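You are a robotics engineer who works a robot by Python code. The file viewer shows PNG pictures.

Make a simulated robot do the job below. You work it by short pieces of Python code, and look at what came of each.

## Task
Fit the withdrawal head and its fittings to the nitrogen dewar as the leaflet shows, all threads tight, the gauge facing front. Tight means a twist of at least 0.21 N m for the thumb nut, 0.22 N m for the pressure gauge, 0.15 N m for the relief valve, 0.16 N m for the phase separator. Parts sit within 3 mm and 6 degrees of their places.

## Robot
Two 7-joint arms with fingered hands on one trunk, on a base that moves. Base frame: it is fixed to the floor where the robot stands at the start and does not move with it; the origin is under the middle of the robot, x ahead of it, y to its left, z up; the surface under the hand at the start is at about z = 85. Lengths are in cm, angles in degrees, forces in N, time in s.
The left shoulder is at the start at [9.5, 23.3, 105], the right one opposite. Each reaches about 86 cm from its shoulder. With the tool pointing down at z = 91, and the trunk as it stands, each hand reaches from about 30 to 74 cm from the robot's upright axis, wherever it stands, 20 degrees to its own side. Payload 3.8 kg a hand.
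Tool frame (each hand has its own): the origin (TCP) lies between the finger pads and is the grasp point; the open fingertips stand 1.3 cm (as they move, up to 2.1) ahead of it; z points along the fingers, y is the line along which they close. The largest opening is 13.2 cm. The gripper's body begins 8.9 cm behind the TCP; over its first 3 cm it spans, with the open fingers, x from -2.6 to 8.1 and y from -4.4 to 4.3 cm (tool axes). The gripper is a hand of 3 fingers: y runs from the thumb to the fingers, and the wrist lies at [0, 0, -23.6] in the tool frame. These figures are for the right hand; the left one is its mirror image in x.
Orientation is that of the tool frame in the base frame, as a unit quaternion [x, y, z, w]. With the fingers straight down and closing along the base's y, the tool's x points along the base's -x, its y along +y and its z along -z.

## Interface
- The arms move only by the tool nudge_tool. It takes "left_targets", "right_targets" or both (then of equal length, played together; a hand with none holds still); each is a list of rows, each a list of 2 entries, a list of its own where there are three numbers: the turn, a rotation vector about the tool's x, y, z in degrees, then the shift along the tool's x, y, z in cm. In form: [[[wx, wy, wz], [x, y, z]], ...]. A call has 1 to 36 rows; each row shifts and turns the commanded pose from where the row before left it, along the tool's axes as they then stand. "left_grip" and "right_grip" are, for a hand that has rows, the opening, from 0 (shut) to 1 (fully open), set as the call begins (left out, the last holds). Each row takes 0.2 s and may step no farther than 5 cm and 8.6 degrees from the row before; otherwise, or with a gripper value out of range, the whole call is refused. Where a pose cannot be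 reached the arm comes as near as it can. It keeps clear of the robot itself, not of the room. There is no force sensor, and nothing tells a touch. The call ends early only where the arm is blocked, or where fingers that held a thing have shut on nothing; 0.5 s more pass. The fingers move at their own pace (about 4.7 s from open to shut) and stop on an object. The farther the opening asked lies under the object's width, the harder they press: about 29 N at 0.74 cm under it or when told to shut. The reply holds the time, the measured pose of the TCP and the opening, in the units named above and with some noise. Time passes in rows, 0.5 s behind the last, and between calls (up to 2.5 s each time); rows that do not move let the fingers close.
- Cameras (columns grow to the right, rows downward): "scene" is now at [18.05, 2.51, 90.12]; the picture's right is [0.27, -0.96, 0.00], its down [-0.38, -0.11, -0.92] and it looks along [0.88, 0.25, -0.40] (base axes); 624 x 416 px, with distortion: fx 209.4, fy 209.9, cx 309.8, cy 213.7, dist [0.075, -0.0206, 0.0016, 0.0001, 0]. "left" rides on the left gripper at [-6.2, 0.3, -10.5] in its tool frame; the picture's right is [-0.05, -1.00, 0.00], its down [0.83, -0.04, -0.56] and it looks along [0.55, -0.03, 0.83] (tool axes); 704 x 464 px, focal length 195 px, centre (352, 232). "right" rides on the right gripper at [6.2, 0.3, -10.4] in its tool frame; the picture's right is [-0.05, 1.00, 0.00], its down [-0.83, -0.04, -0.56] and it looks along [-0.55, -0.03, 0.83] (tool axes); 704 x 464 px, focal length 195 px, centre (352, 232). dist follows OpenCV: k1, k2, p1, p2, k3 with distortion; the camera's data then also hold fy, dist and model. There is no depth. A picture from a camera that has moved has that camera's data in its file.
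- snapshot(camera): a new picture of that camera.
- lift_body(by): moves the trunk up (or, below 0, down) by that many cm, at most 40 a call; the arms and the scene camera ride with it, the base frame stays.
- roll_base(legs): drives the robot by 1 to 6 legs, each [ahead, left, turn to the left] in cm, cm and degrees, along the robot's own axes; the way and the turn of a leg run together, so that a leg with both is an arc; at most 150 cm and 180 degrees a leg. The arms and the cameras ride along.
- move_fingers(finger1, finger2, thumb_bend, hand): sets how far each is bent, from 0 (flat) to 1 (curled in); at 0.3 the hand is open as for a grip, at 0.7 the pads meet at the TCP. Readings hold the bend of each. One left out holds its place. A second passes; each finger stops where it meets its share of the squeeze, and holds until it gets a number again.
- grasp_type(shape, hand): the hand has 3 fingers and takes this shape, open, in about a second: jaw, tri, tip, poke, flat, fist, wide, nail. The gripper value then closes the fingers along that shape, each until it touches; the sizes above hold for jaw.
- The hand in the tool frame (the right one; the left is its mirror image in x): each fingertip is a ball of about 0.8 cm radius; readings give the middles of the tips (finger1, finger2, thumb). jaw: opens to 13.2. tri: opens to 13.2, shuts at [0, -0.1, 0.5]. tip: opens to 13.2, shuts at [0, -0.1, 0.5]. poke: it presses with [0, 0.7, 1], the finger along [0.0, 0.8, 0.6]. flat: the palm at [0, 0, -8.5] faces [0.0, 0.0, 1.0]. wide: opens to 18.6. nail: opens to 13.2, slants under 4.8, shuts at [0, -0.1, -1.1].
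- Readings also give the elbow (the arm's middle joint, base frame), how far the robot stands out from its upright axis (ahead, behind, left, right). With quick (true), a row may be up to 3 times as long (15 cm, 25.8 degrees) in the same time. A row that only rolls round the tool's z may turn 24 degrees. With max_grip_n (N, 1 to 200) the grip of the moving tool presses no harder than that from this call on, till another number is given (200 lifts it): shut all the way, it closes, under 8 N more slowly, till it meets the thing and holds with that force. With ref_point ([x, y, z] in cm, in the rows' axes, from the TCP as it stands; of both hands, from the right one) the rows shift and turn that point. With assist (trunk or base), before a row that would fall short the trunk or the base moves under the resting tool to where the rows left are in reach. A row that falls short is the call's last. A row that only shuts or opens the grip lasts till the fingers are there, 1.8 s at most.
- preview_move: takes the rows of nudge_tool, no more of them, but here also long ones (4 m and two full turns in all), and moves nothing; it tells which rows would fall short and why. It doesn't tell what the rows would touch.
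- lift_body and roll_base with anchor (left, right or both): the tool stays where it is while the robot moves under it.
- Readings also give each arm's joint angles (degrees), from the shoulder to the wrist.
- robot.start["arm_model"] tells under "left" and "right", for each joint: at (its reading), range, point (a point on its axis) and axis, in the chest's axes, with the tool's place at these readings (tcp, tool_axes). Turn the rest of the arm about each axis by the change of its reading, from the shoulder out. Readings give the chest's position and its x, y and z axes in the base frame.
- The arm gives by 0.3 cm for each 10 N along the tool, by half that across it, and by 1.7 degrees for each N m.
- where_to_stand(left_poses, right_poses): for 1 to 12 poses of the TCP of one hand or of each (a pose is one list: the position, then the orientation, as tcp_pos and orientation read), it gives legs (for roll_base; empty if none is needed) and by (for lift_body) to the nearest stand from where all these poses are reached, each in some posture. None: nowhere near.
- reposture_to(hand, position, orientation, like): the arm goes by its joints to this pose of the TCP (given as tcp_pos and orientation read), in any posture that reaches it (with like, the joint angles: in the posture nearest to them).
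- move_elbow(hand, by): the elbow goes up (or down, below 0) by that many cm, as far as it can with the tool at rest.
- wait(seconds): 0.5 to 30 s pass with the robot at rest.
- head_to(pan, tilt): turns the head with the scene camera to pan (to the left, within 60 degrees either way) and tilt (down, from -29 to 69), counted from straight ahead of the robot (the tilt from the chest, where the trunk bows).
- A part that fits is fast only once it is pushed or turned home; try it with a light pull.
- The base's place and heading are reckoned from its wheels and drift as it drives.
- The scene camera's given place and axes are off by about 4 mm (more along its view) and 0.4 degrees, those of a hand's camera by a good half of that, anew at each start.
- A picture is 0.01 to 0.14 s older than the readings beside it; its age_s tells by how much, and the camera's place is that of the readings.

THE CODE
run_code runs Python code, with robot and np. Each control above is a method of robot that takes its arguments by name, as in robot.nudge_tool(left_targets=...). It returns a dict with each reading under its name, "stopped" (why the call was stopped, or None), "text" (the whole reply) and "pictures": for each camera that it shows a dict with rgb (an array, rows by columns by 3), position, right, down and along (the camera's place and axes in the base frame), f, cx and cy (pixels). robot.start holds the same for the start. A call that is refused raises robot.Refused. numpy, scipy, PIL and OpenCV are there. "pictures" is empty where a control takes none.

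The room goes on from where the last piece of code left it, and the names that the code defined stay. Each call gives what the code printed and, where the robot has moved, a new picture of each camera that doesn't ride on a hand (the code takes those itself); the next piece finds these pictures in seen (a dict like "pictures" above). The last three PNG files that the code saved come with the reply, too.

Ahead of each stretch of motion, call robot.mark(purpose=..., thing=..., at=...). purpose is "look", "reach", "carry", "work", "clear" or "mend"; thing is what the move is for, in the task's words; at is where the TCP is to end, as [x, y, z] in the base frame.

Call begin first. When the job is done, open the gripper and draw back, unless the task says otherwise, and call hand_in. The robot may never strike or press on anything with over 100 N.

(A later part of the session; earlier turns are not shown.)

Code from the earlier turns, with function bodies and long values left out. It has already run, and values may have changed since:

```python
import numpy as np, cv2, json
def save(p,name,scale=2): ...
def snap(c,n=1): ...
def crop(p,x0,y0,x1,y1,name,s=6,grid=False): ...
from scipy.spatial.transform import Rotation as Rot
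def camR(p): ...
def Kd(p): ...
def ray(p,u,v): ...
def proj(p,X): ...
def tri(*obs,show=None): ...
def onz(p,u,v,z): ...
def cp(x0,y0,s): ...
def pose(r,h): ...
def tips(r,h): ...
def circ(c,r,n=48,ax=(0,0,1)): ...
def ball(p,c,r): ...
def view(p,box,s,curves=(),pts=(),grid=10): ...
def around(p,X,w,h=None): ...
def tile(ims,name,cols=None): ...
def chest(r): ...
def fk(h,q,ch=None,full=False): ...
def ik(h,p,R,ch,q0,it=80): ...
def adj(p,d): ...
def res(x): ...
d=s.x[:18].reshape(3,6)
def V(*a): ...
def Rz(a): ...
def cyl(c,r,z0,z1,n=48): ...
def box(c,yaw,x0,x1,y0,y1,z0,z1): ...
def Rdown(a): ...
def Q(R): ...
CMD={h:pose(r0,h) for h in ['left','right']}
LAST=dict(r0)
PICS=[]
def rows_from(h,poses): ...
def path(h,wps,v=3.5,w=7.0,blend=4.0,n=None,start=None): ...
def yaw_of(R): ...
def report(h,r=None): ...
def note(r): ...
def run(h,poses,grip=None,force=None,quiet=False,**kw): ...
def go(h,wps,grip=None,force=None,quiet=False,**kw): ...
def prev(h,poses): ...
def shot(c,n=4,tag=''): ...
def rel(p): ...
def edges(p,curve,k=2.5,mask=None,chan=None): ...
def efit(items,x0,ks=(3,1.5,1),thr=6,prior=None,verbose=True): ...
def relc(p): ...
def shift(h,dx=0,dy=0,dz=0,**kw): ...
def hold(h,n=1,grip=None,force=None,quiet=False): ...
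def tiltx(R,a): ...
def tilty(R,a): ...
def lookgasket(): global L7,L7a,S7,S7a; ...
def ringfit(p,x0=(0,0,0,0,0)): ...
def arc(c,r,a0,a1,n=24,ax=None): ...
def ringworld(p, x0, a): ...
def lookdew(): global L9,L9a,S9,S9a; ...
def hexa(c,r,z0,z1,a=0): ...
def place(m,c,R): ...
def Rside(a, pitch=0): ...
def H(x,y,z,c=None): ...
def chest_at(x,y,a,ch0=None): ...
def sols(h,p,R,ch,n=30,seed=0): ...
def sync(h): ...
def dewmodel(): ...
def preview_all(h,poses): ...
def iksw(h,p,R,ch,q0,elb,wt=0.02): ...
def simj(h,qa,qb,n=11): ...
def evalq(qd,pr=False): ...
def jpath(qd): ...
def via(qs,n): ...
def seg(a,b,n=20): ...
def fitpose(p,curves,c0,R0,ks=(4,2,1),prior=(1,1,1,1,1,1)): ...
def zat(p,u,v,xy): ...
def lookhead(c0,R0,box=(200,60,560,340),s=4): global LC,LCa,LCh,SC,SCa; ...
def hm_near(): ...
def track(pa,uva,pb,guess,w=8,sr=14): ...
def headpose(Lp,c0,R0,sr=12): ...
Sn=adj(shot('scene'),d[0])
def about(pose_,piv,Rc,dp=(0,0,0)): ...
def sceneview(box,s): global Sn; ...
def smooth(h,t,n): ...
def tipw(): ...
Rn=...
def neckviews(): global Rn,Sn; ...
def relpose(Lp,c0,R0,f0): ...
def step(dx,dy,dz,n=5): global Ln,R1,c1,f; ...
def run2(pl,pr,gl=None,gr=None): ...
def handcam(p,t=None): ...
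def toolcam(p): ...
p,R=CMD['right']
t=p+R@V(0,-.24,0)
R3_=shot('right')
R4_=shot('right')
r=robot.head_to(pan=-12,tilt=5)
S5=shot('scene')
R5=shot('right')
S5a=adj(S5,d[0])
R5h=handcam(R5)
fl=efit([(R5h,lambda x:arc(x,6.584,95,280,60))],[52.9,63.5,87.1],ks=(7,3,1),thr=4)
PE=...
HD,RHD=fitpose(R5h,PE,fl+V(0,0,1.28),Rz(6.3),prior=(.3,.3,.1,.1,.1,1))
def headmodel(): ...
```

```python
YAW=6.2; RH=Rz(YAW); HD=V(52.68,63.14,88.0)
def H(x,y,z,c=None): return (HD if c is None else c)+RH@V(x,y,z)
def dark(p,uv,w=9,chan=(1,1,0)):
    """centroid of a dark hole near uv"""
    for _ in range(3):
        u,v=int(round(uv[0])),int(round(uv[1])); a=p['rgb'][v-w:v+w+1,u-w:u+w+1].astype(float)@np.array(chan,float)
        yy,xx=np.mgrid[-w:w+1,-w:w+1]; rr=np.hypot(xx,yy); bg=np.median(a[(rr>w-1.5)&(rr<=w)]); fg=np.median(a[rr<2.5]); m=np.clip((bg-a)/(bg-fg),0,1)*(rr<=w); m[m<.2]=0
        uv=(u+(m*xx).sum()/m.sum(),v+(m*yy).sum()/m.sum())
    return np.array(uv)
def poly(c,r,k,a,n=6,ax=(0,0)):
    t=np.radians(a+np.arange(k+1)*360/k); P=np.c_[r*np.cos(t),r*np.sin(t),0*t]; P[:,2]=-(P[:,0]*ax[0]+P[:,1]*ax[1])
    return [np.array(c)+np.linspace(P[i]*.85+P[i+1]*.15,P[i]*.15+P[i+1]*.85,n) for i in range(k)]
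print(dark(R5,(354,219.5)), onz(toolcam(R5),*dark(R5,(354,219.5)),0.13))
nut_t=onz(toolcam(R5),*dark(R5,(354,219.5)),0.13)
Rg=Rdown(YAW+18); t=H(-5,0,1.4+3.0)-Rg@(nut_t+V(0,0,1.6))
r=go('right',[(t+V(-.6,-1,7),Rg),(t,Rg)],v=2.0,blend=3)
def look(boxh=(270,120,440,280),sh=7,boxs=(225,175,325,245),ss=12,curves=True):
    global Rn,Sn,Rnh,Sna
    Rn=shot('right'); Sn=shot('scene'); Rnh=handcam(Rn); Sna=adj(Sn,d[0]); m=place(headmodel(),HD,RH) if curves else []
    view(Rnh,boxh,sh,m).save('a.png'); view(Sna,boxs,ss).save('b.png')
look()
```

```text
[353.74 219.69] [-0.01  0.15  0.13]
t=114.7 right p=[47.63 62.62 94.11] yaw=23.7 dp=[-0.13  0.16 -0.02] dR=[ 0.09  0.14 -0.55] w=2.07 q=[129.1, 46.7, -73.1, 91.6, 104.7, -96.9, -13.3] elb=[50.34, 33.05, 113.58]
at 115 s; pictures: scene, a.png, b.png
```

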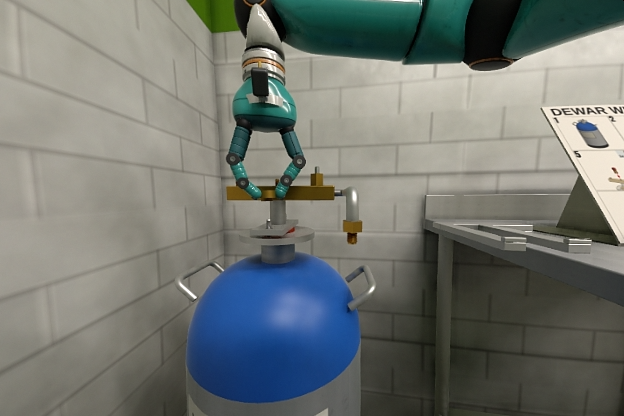

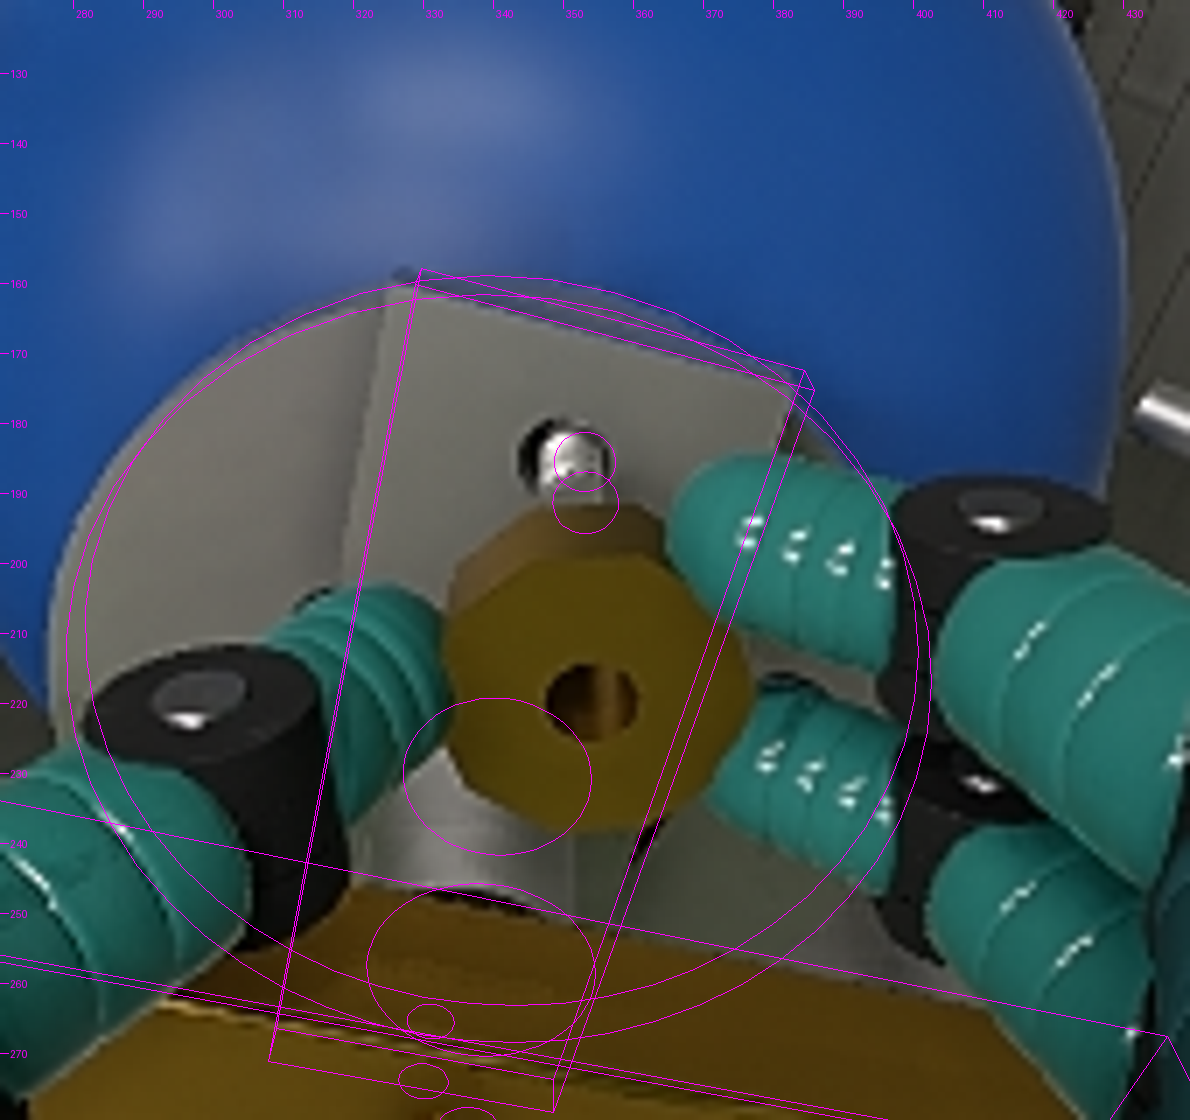

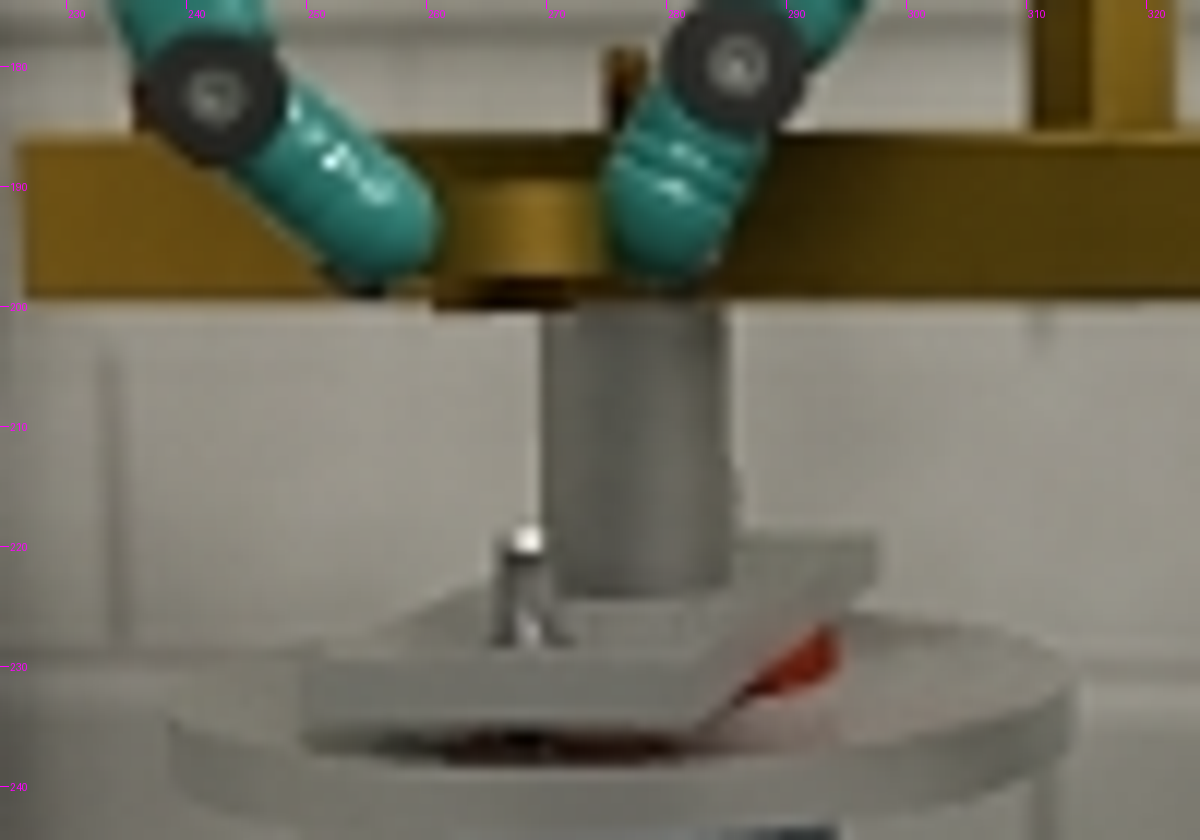

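```python
import inspect
p0,R0=CMD['right']
tgt=p0+R0@V(0,-0.23,0)+V(0,0,-2.5)
robot.mark(purpose='carry',thing='thumb nut',at=[float(tgt[0]),float(tgt[1]),90.8])
run('right',smooth('right',(tgt,R0),4))
look(boxs=(240,195,300,240),ss=18)
print(LAST['text'])
```

```text
t=115.9 right p=[47.8  62.33 91.53] yaw=24.2 dp=[-0.06  0.08 -0.1 ] dR=[0.11 0.02 0.04] w=2.07 q=[126.5, 47.1, -73.7, 93.9, 102.5, -94.8, -13.0] elb=[50.43, 32.71, 111.93]
t: 115.9
left_tcp_pos: [5.58, 77.65, 42.04]
left_orientation: [-0.216, 0.953, 0.045, 0.209]
left_gripper_width: 5.62
left_shape: jaw
left_bend: [0.53, 0.53, 0.53]
left_fingertips: [[-1.25, 3.58, 0.52], [1.13, 3.58, 0.51], [-0.05, -3.7, 0.39]]
left_joint angles: [-18.6, 0.7, 3.6, 110.2, 14.2, -39.2, 76.0]
left_elbow: [-23.79, 58.69, 79.59]
right_tcp_pos: [47.8, 62.33, 91.53]
right_orientation: [-0.21, 0.978, 0.001, 0.0]
right_gripper_width: 2.07
right_shape: jaw
right_bend: [0.65, 0.63, 0.64]
right_fingertips: [[1.23, 1.7, 0.48], [-1.14, 1.94, 0.43], [-0.03, -1.95, 0.43]]
right_joint angles: [126.5, 47.1, -73.7, 93.9, 102.5, -94.8, -13.0]
right_elbow: [50.43, 32.71, 111.93]
right joints allow a turn about the tool's z of: [190.0, -160.0]
trunk travel left (down, up): [-34.1, 14.1]
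robot x, y, heading: [1.13, 43.19, 25.4]
stands out: [54.7, 28.0, 35.9, 36.9]
chest position: [5.43, 45.36, 104.11]
chest axes: [[0.7834, 0.3744, -0.4961], [-0.4312, 0.9023, 0.0], [0.4476, 0.2139, 0.8683]]
head pan, tilt: [-12.0, 4.9]
at 116 s; pictures: scene, a.png, b.png
```

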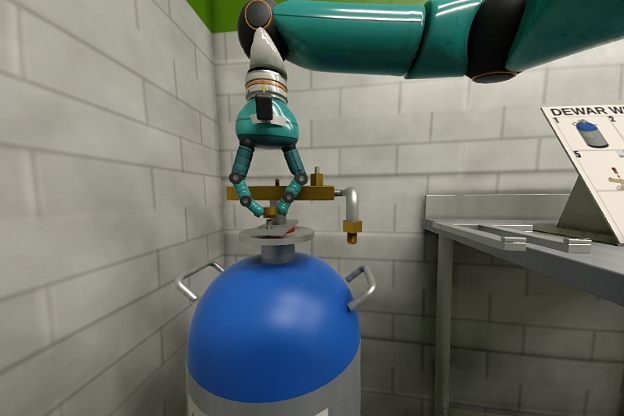

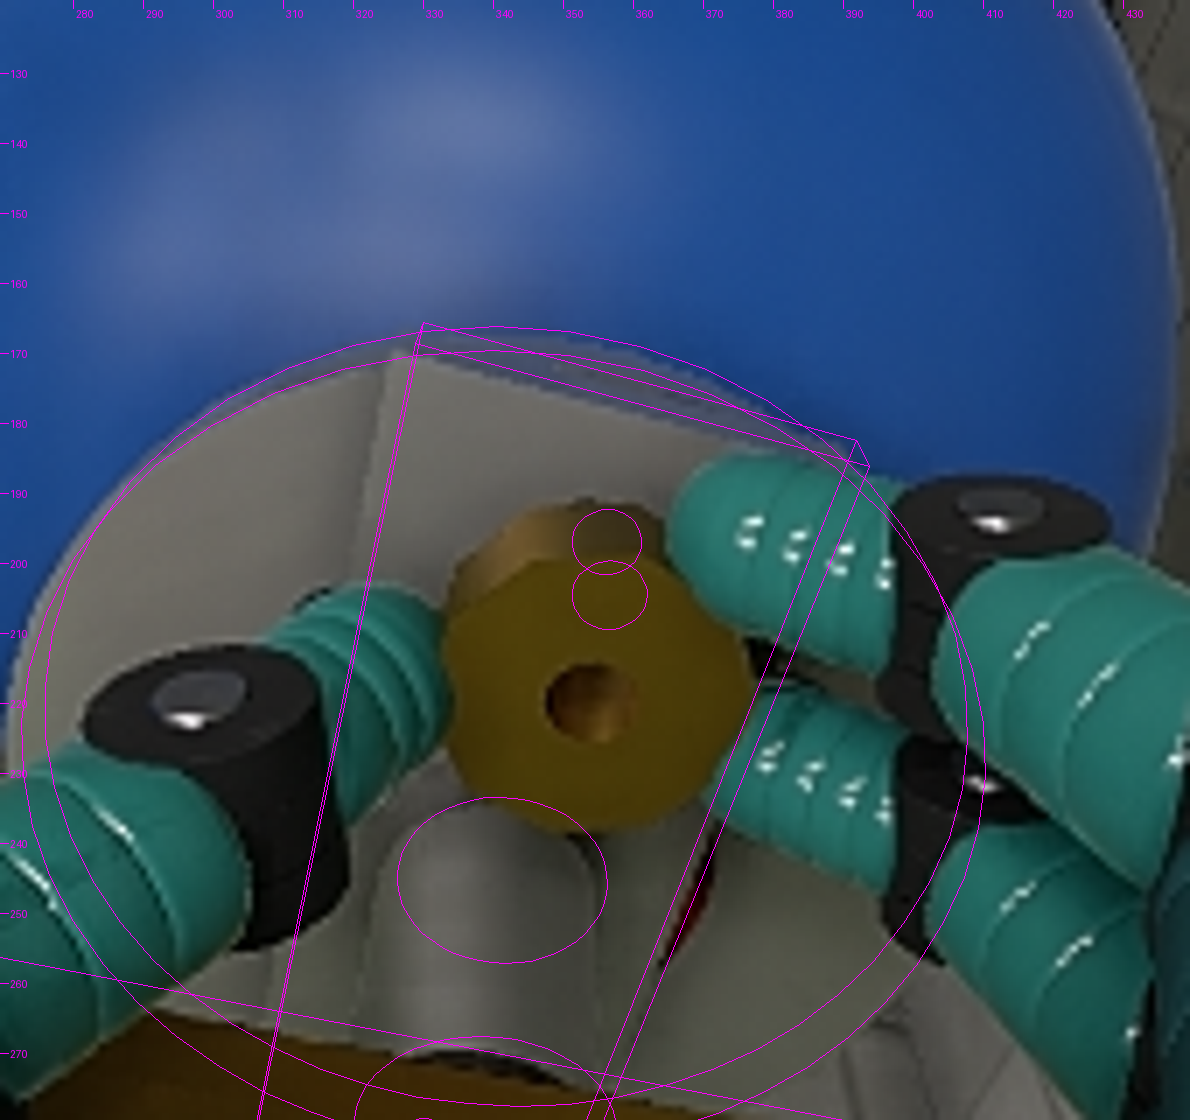

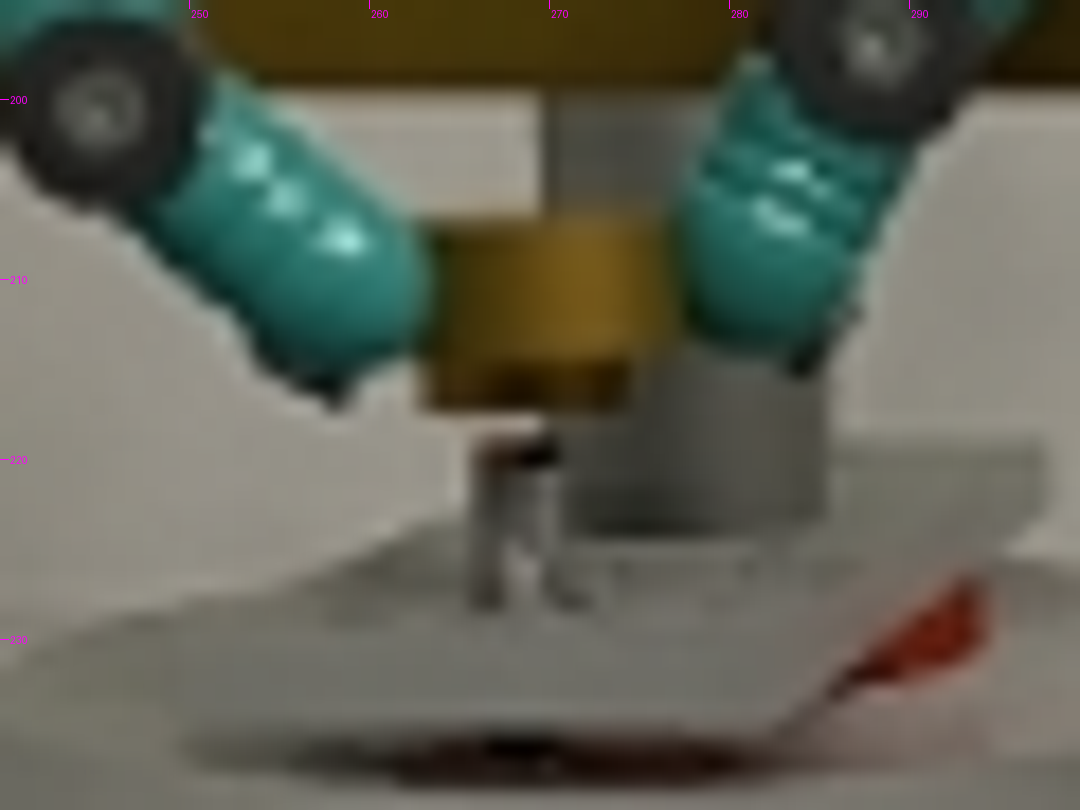

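```python
p0,R0=CMD['right']
run('right',smooth('right',(p0+V(0,0,-0.65),R0),3))
Rprev,Sprev=Rn,Sn
look(boxs=(240,195,300,240),ss=18,curves=False)
print(LAST['right_fingertips'])
```

```text
t=116.9 right p=[47.87 62.32 91.01] yaw=24.3 dp=[0.01 0.07 0.03] dR=[0.22 0.05 0.15] w=2.05 q=[125.8, 47.1, -73.9, 94.3, 102.0, -94.3, -12.9] elb=[50.73, 32.68, 111.87]
[[1.23, 1.7, 0.48], [-1.14, 1.94, 0.43], [-0.01, -1.79, 0.4]]
at 117 s; pictures: scene, a.png, b.png
```

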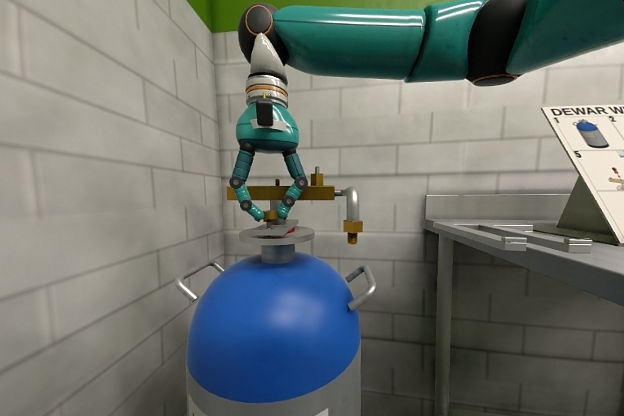

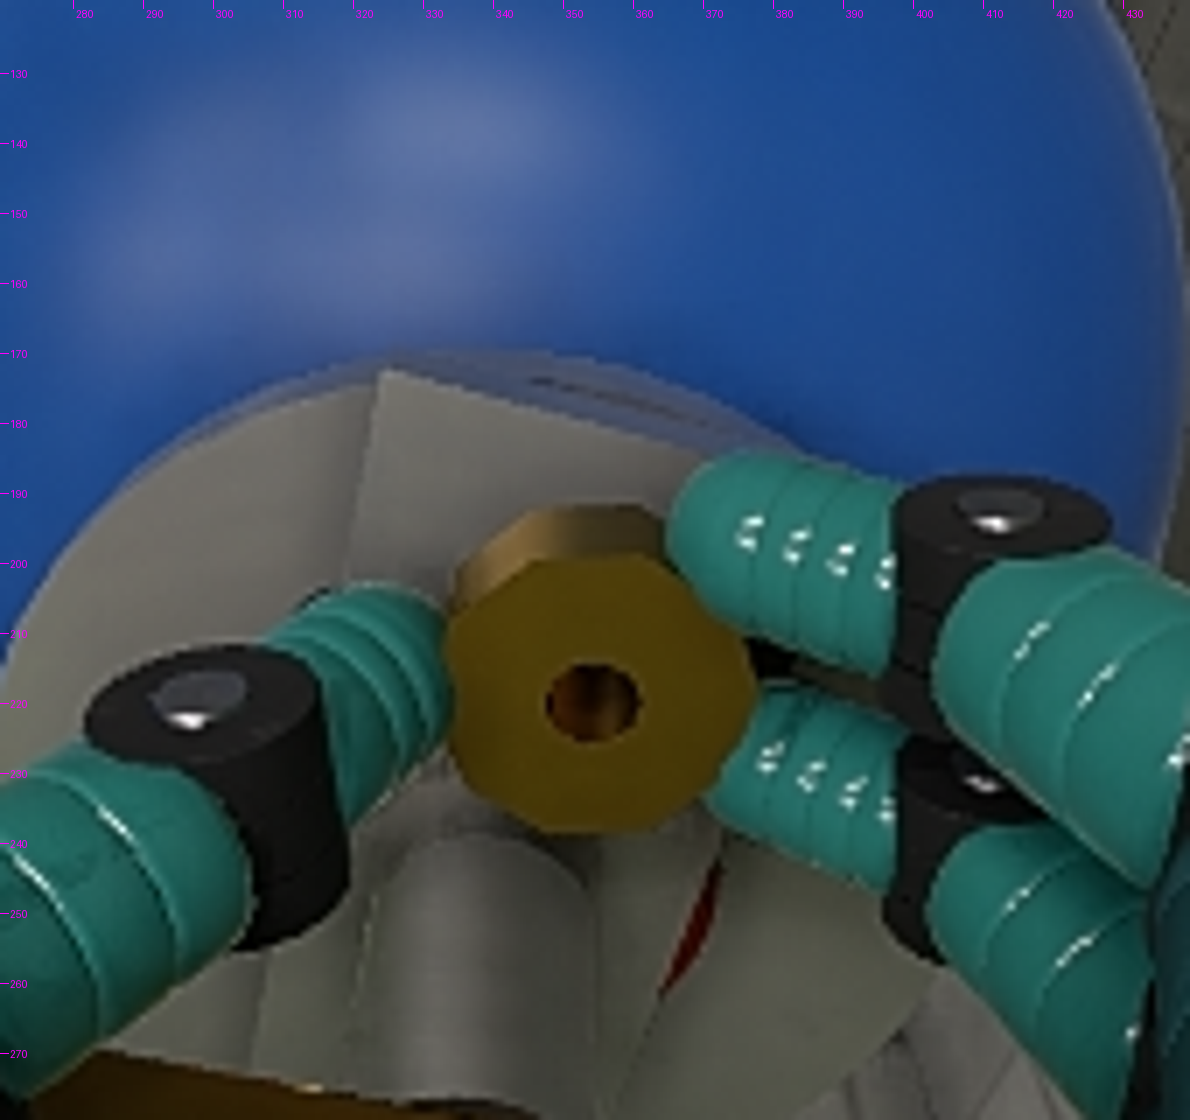

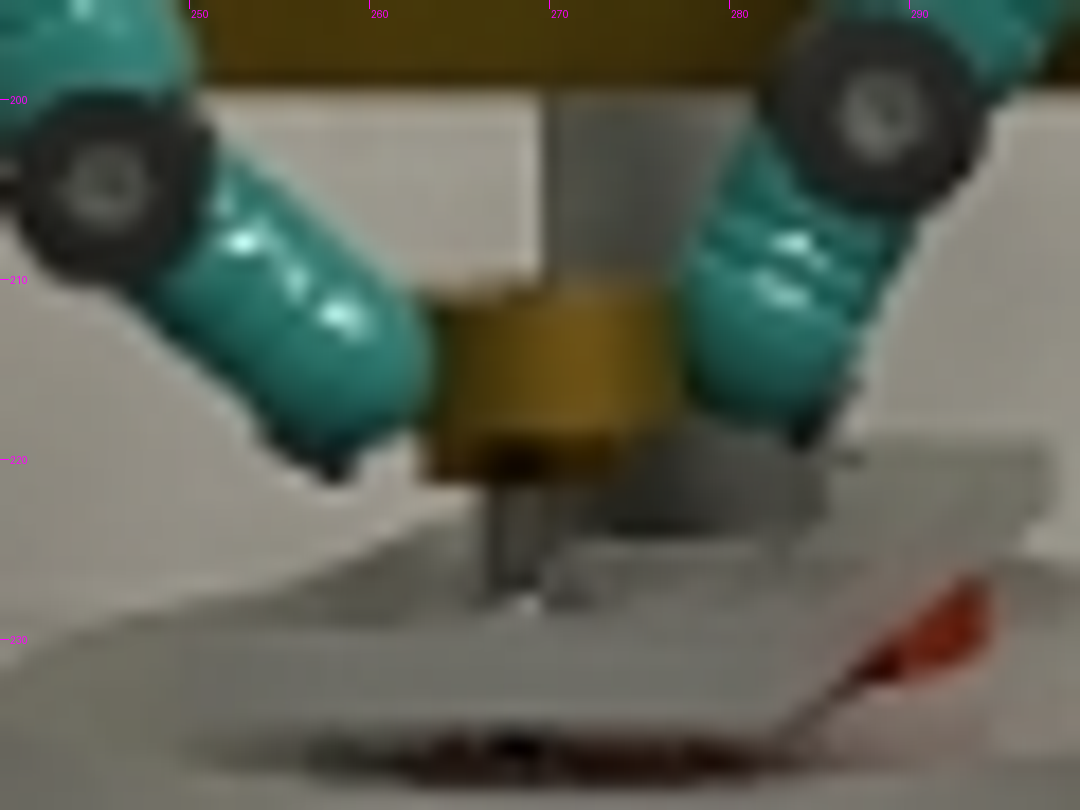

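```python
p0,R0=CMD['right']
run('right',smooth('right',(p0+V(0,0,-0.6),R0),3))
Rprev,Sprev=Rn,Sn
look(boxs=(240,195,300,240),ss=18,curves=False)
print(LAST['right_fingertips'])
```

```text
t=117.7 right p=[47.64 62.45 90.39] yaw=24.3 dp=[-0.22  0.2   0.01] dR=[0.31 0.18 0.15] w=2.0 q=[125.2, 47.0, -74.1, 94.4, 101.5, -93.8, -12.9] elb=[50.84, 32.75, 111.72]
[[1.23, 1.7, 0.48], [-1.14, 1.94, 0.43], [0.0, -1.94, 0.37]]
at 118 s; pictures: scene, a.png, b.png
```

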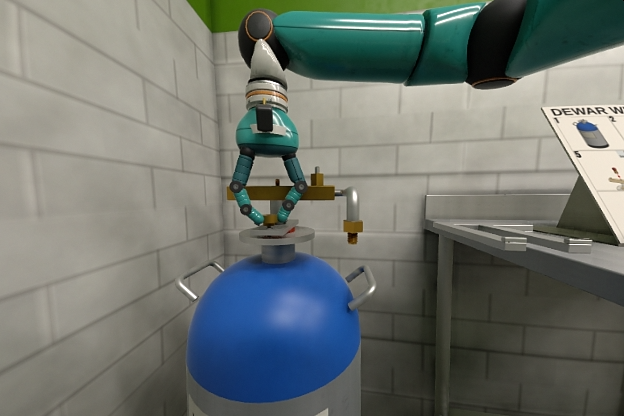

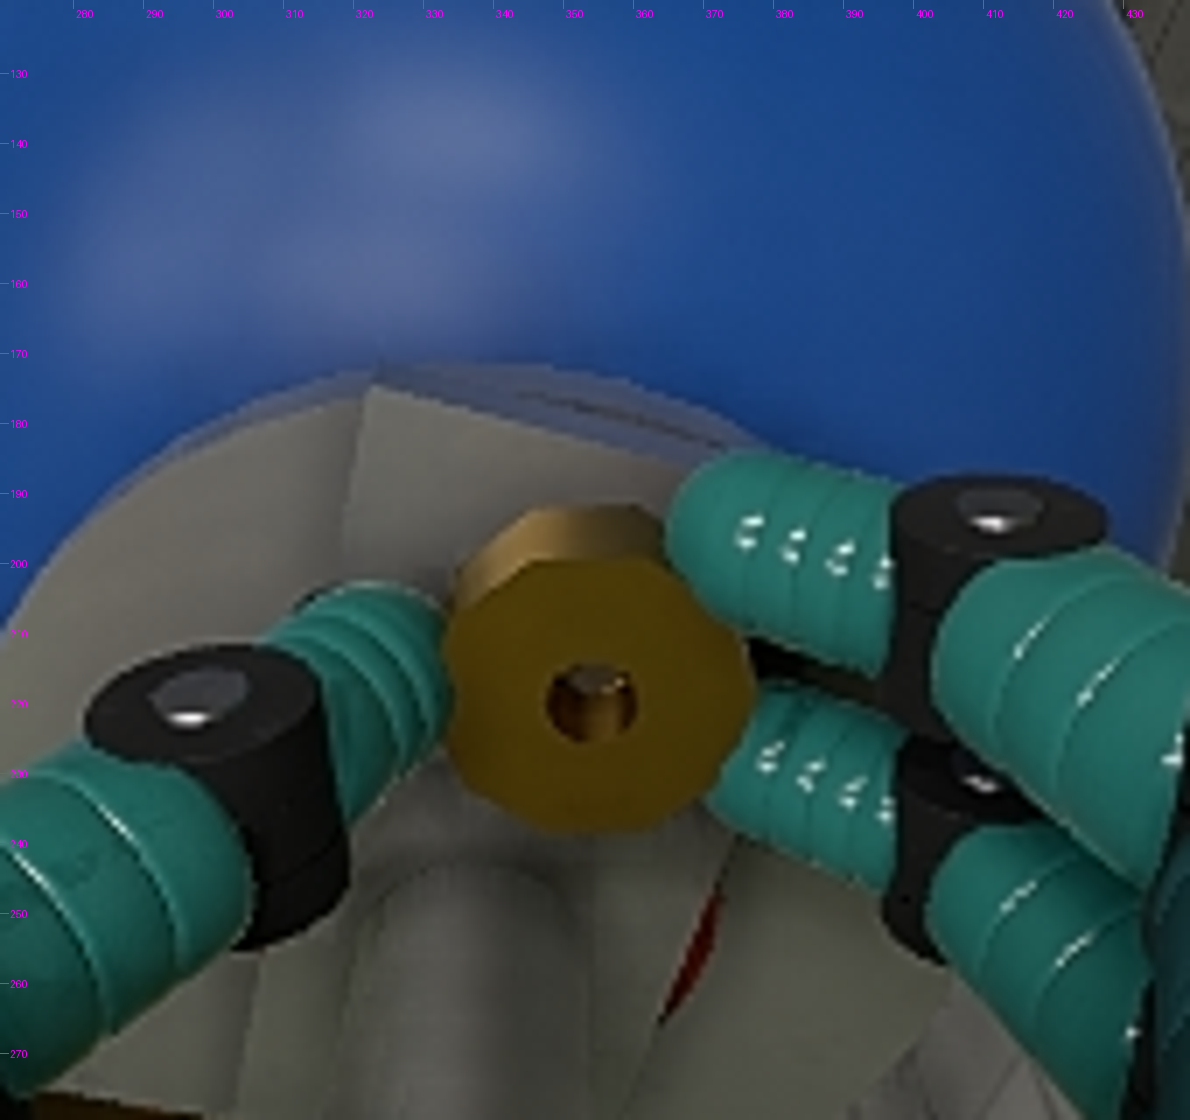

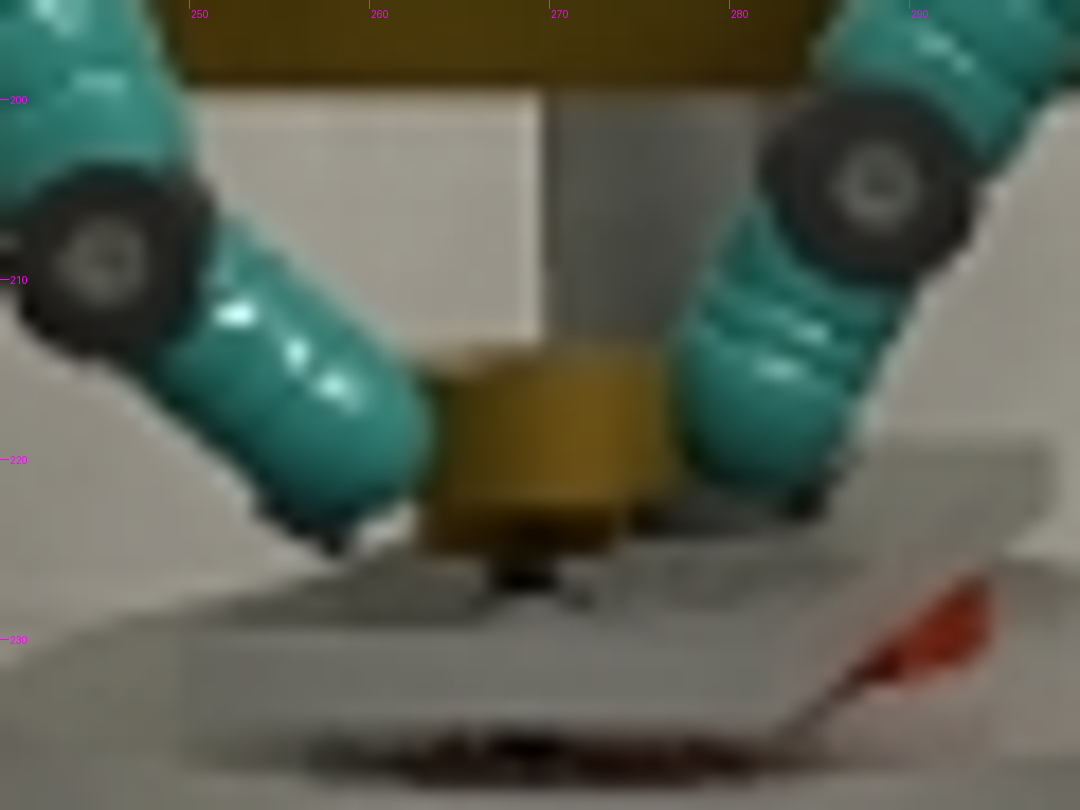

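```python
p0,R0=CMD['right']
run('right',smooth('right',(p0+V(0,0,-0.3),R0),2))
Rprev,Sprev=Rn,Sn
look(boxs=(240,195,300,240),ss=18,curves=False)
import cv2
def ecc(a,b,box,mode=cv2.MOTION_TRANSLATION,init=(0,0),mask=None):
    x0,y0,x1,y1=box
    A=cv2.cvtColor(a['rgb'],cv2.COLOR_RGB2GRAY).astype(np.float32); B=cv2.cvtColor(b['rgb'],cv2.COLOR_RGB2GRAY).astype(np.float32)
    W=np.array([[1,0,x0+init[0]],[0,1,y0+init[1]]],np.float32)
    c,W=cv2.findTransformECC(A[y0:y1,x0:x1].copy(),B,W,mode,(3,200,1e-6),None,1)
    ctr=np.array([(x1-x0-1)/2,(y1-y0-1)/2,1])
    return W@ctr-ctr[:2]-[x0,y0], np.degrees(np.arctan2(W[1,0],W[0,0])), c
print('hand',ecc(Sprev,Sn,(232,112,300,180),init=(0,1.5)))
```

```text
t=118.3 right p=[47.62 62.45 90.34] yaw=24.2 dp=[-0.24  0.2   0.26] dR=[ 0.36 -0.04  0.04] w=2.0 q=[125.1, 47.0, -74.0, 94.6, 101.3, -93.6, -12.7] elb=[50.73, 32.76, 111.34]
hand (array([-0.17,  0.49]), np.float32(0.0), 0.9936332186224617)
at 118 s; pictures: scene, a.png, b.png
```

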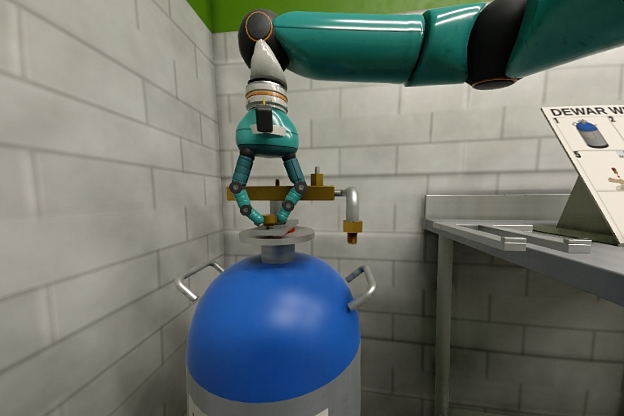

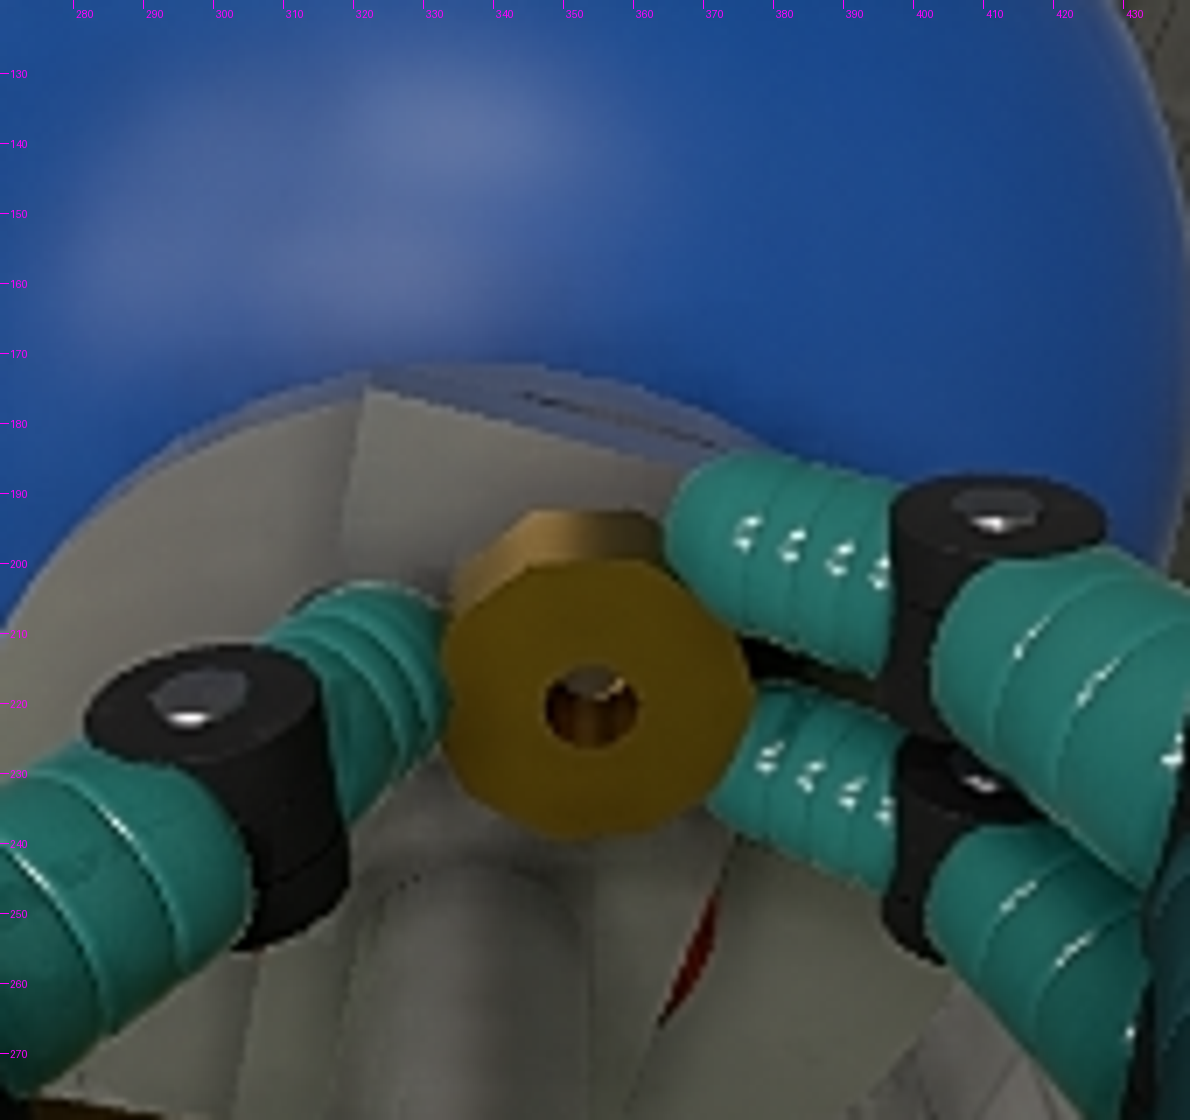

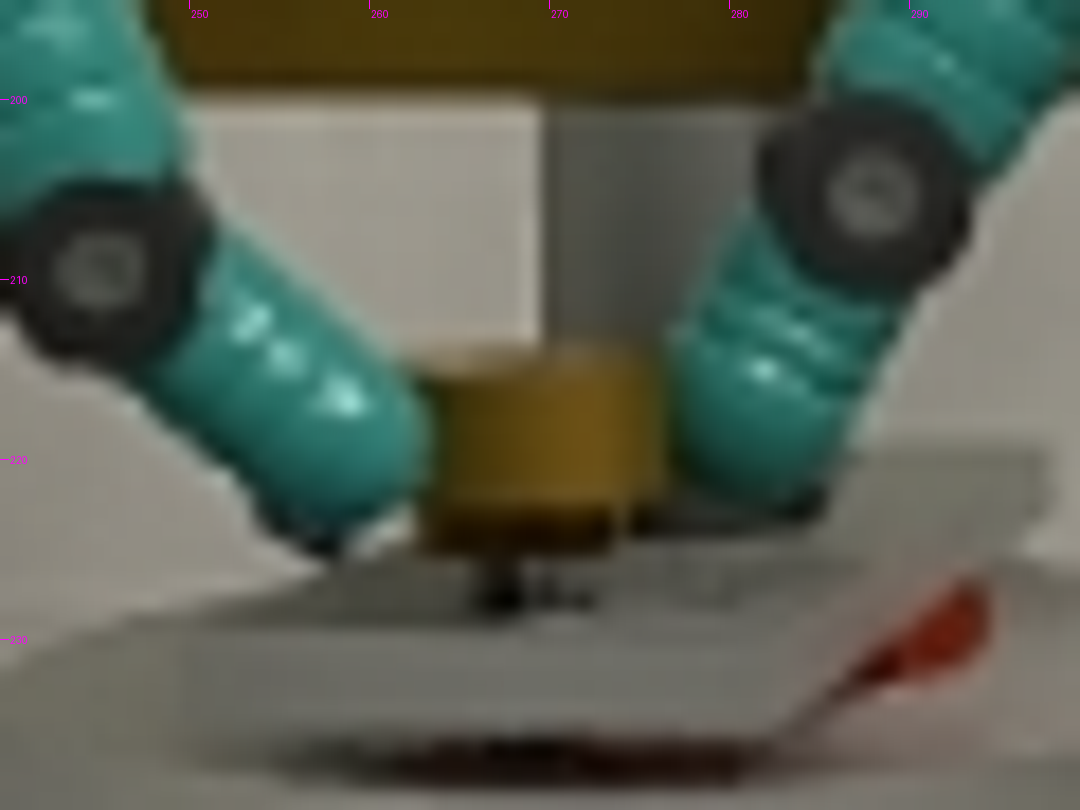

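```python
p0,R0=CMD['right']
AX=p0+R0@V(0,0.13,0); print('axis',AX, 'model',H(-5,0,0))
robot.mark(purpose='work',thing='thumb nut',at=[float(AX[0]),float(AX[1]),89.8])
S_start,R_start=Sn,Rn
def nutpose(ax,yaw,z,off=V(0,0.13,0)):
    R=Rdown(yaw); p=np.array([ax[0],ax[1],z])-R@off; return (p,R)
ys=YAW+18-33*np.array([0.12,0.37,0.63,0.88,1.0])
run('right',[nutpose(AX,y,p0[2]) for y in ys])
Rprev,Sprev=Rn,Sn
look(boxh=(230,140,470,340),sh=5,boxs=(240,195,300,240),ss=18,curves=False)
```

```text
axis [47.8  62.37 90.08] model [47.71 62.6  88.  ]
t=119.6 right p=[47.82 62.46 90.38] yaw=-8.7 dp=[0.04 0.22 0.3 ] dR=[ 0.55 -0.27  0.08] w=2.0 q=[126.9, 47.5, -76.2, 95.1, 102.3, -91.9, 20.3] elb=[50.84, 32.67, 112.0]
at 120 s; pictures: scene, a.png, b.png
```

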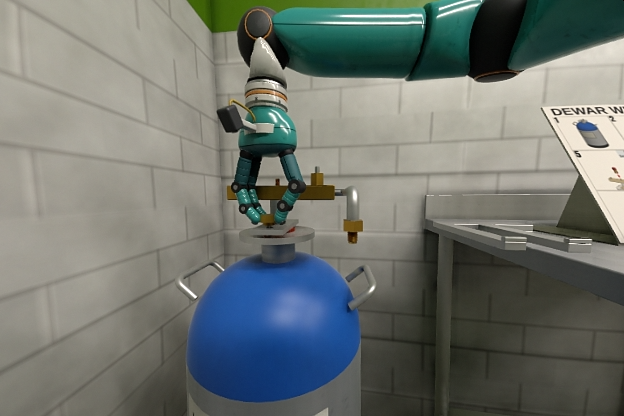

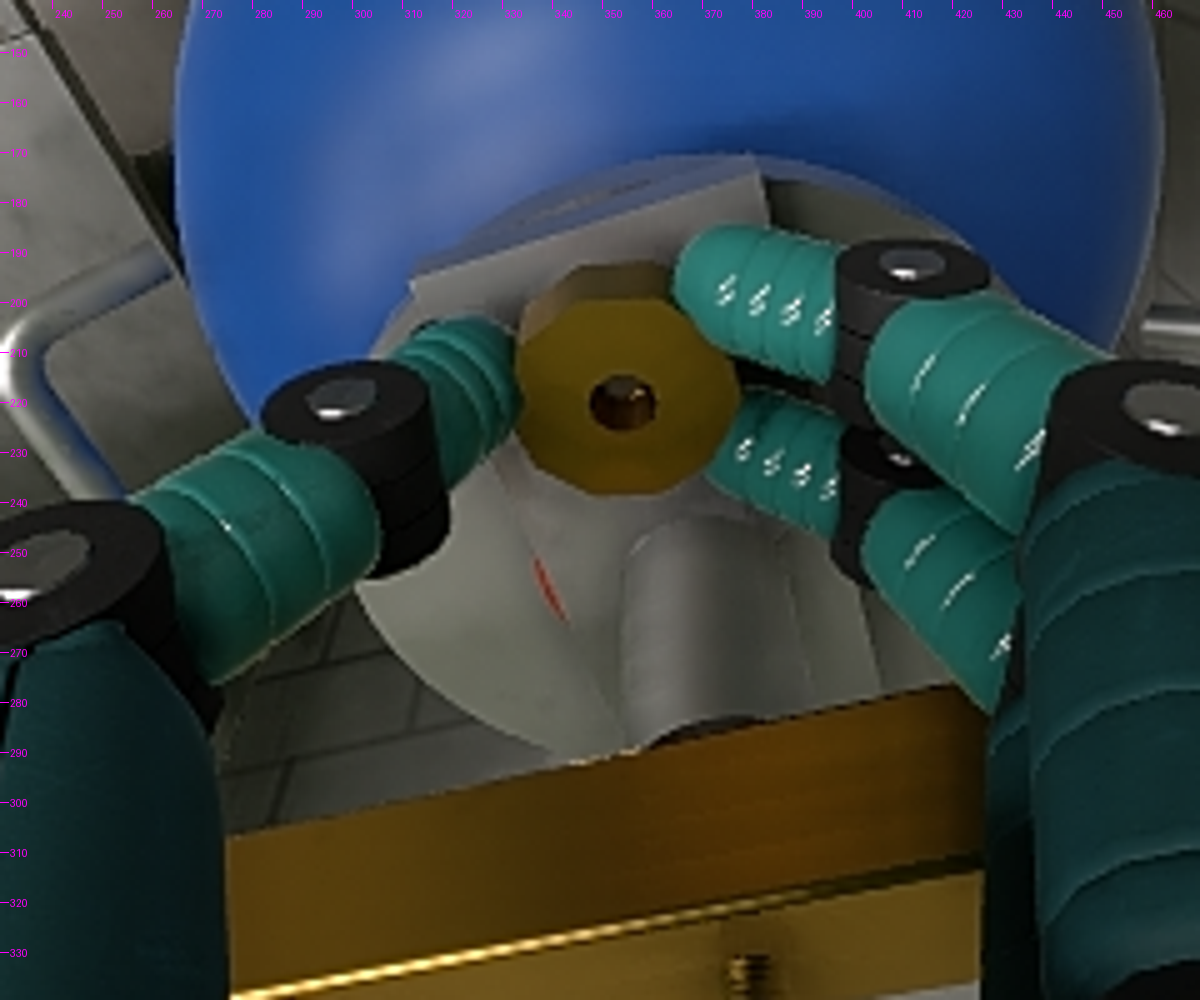

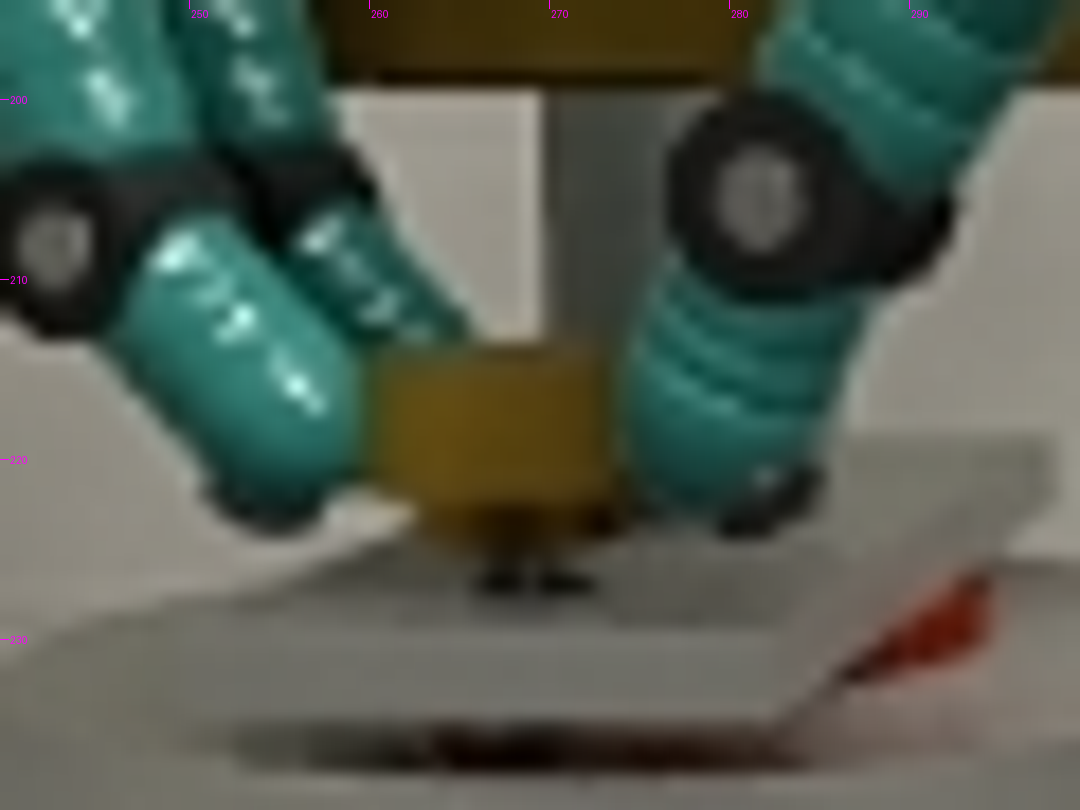

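```python
for nm,b in dict(bar=(305,163,345,203),outlet=(335,205,368,248),flange=(238,236,318,268),dew=(180,255,240,320),table=(420,190,520,250)).items():
    print(nm,ecc(Sprev,Sn,b)[0], ecc(PICS[-9],Sn,b)[0] if PICS[-9]['cam']=='scene' else '')
view(Rnh,(0,0,704,464),2,place(headmodel(),HD,RH),grid=50).save('a.png')
view(Sna,(215,140,345,250),9).save('b.png')
```

```text
bar [ 0.22 -0.47] [ 0.38 -0.37]
outlet [ 0.36 -0.75] [ 0.56 -0.62]
flange [ 0.18 -0.56] [ 0.23 -0.46]
dew [ 0.22 -0.48] [ 0.34 -0.46]
table [ 0.3  -0.43] [ 0.32 -0.3 ]
at 120 s; pictures: a.png, b.png
```

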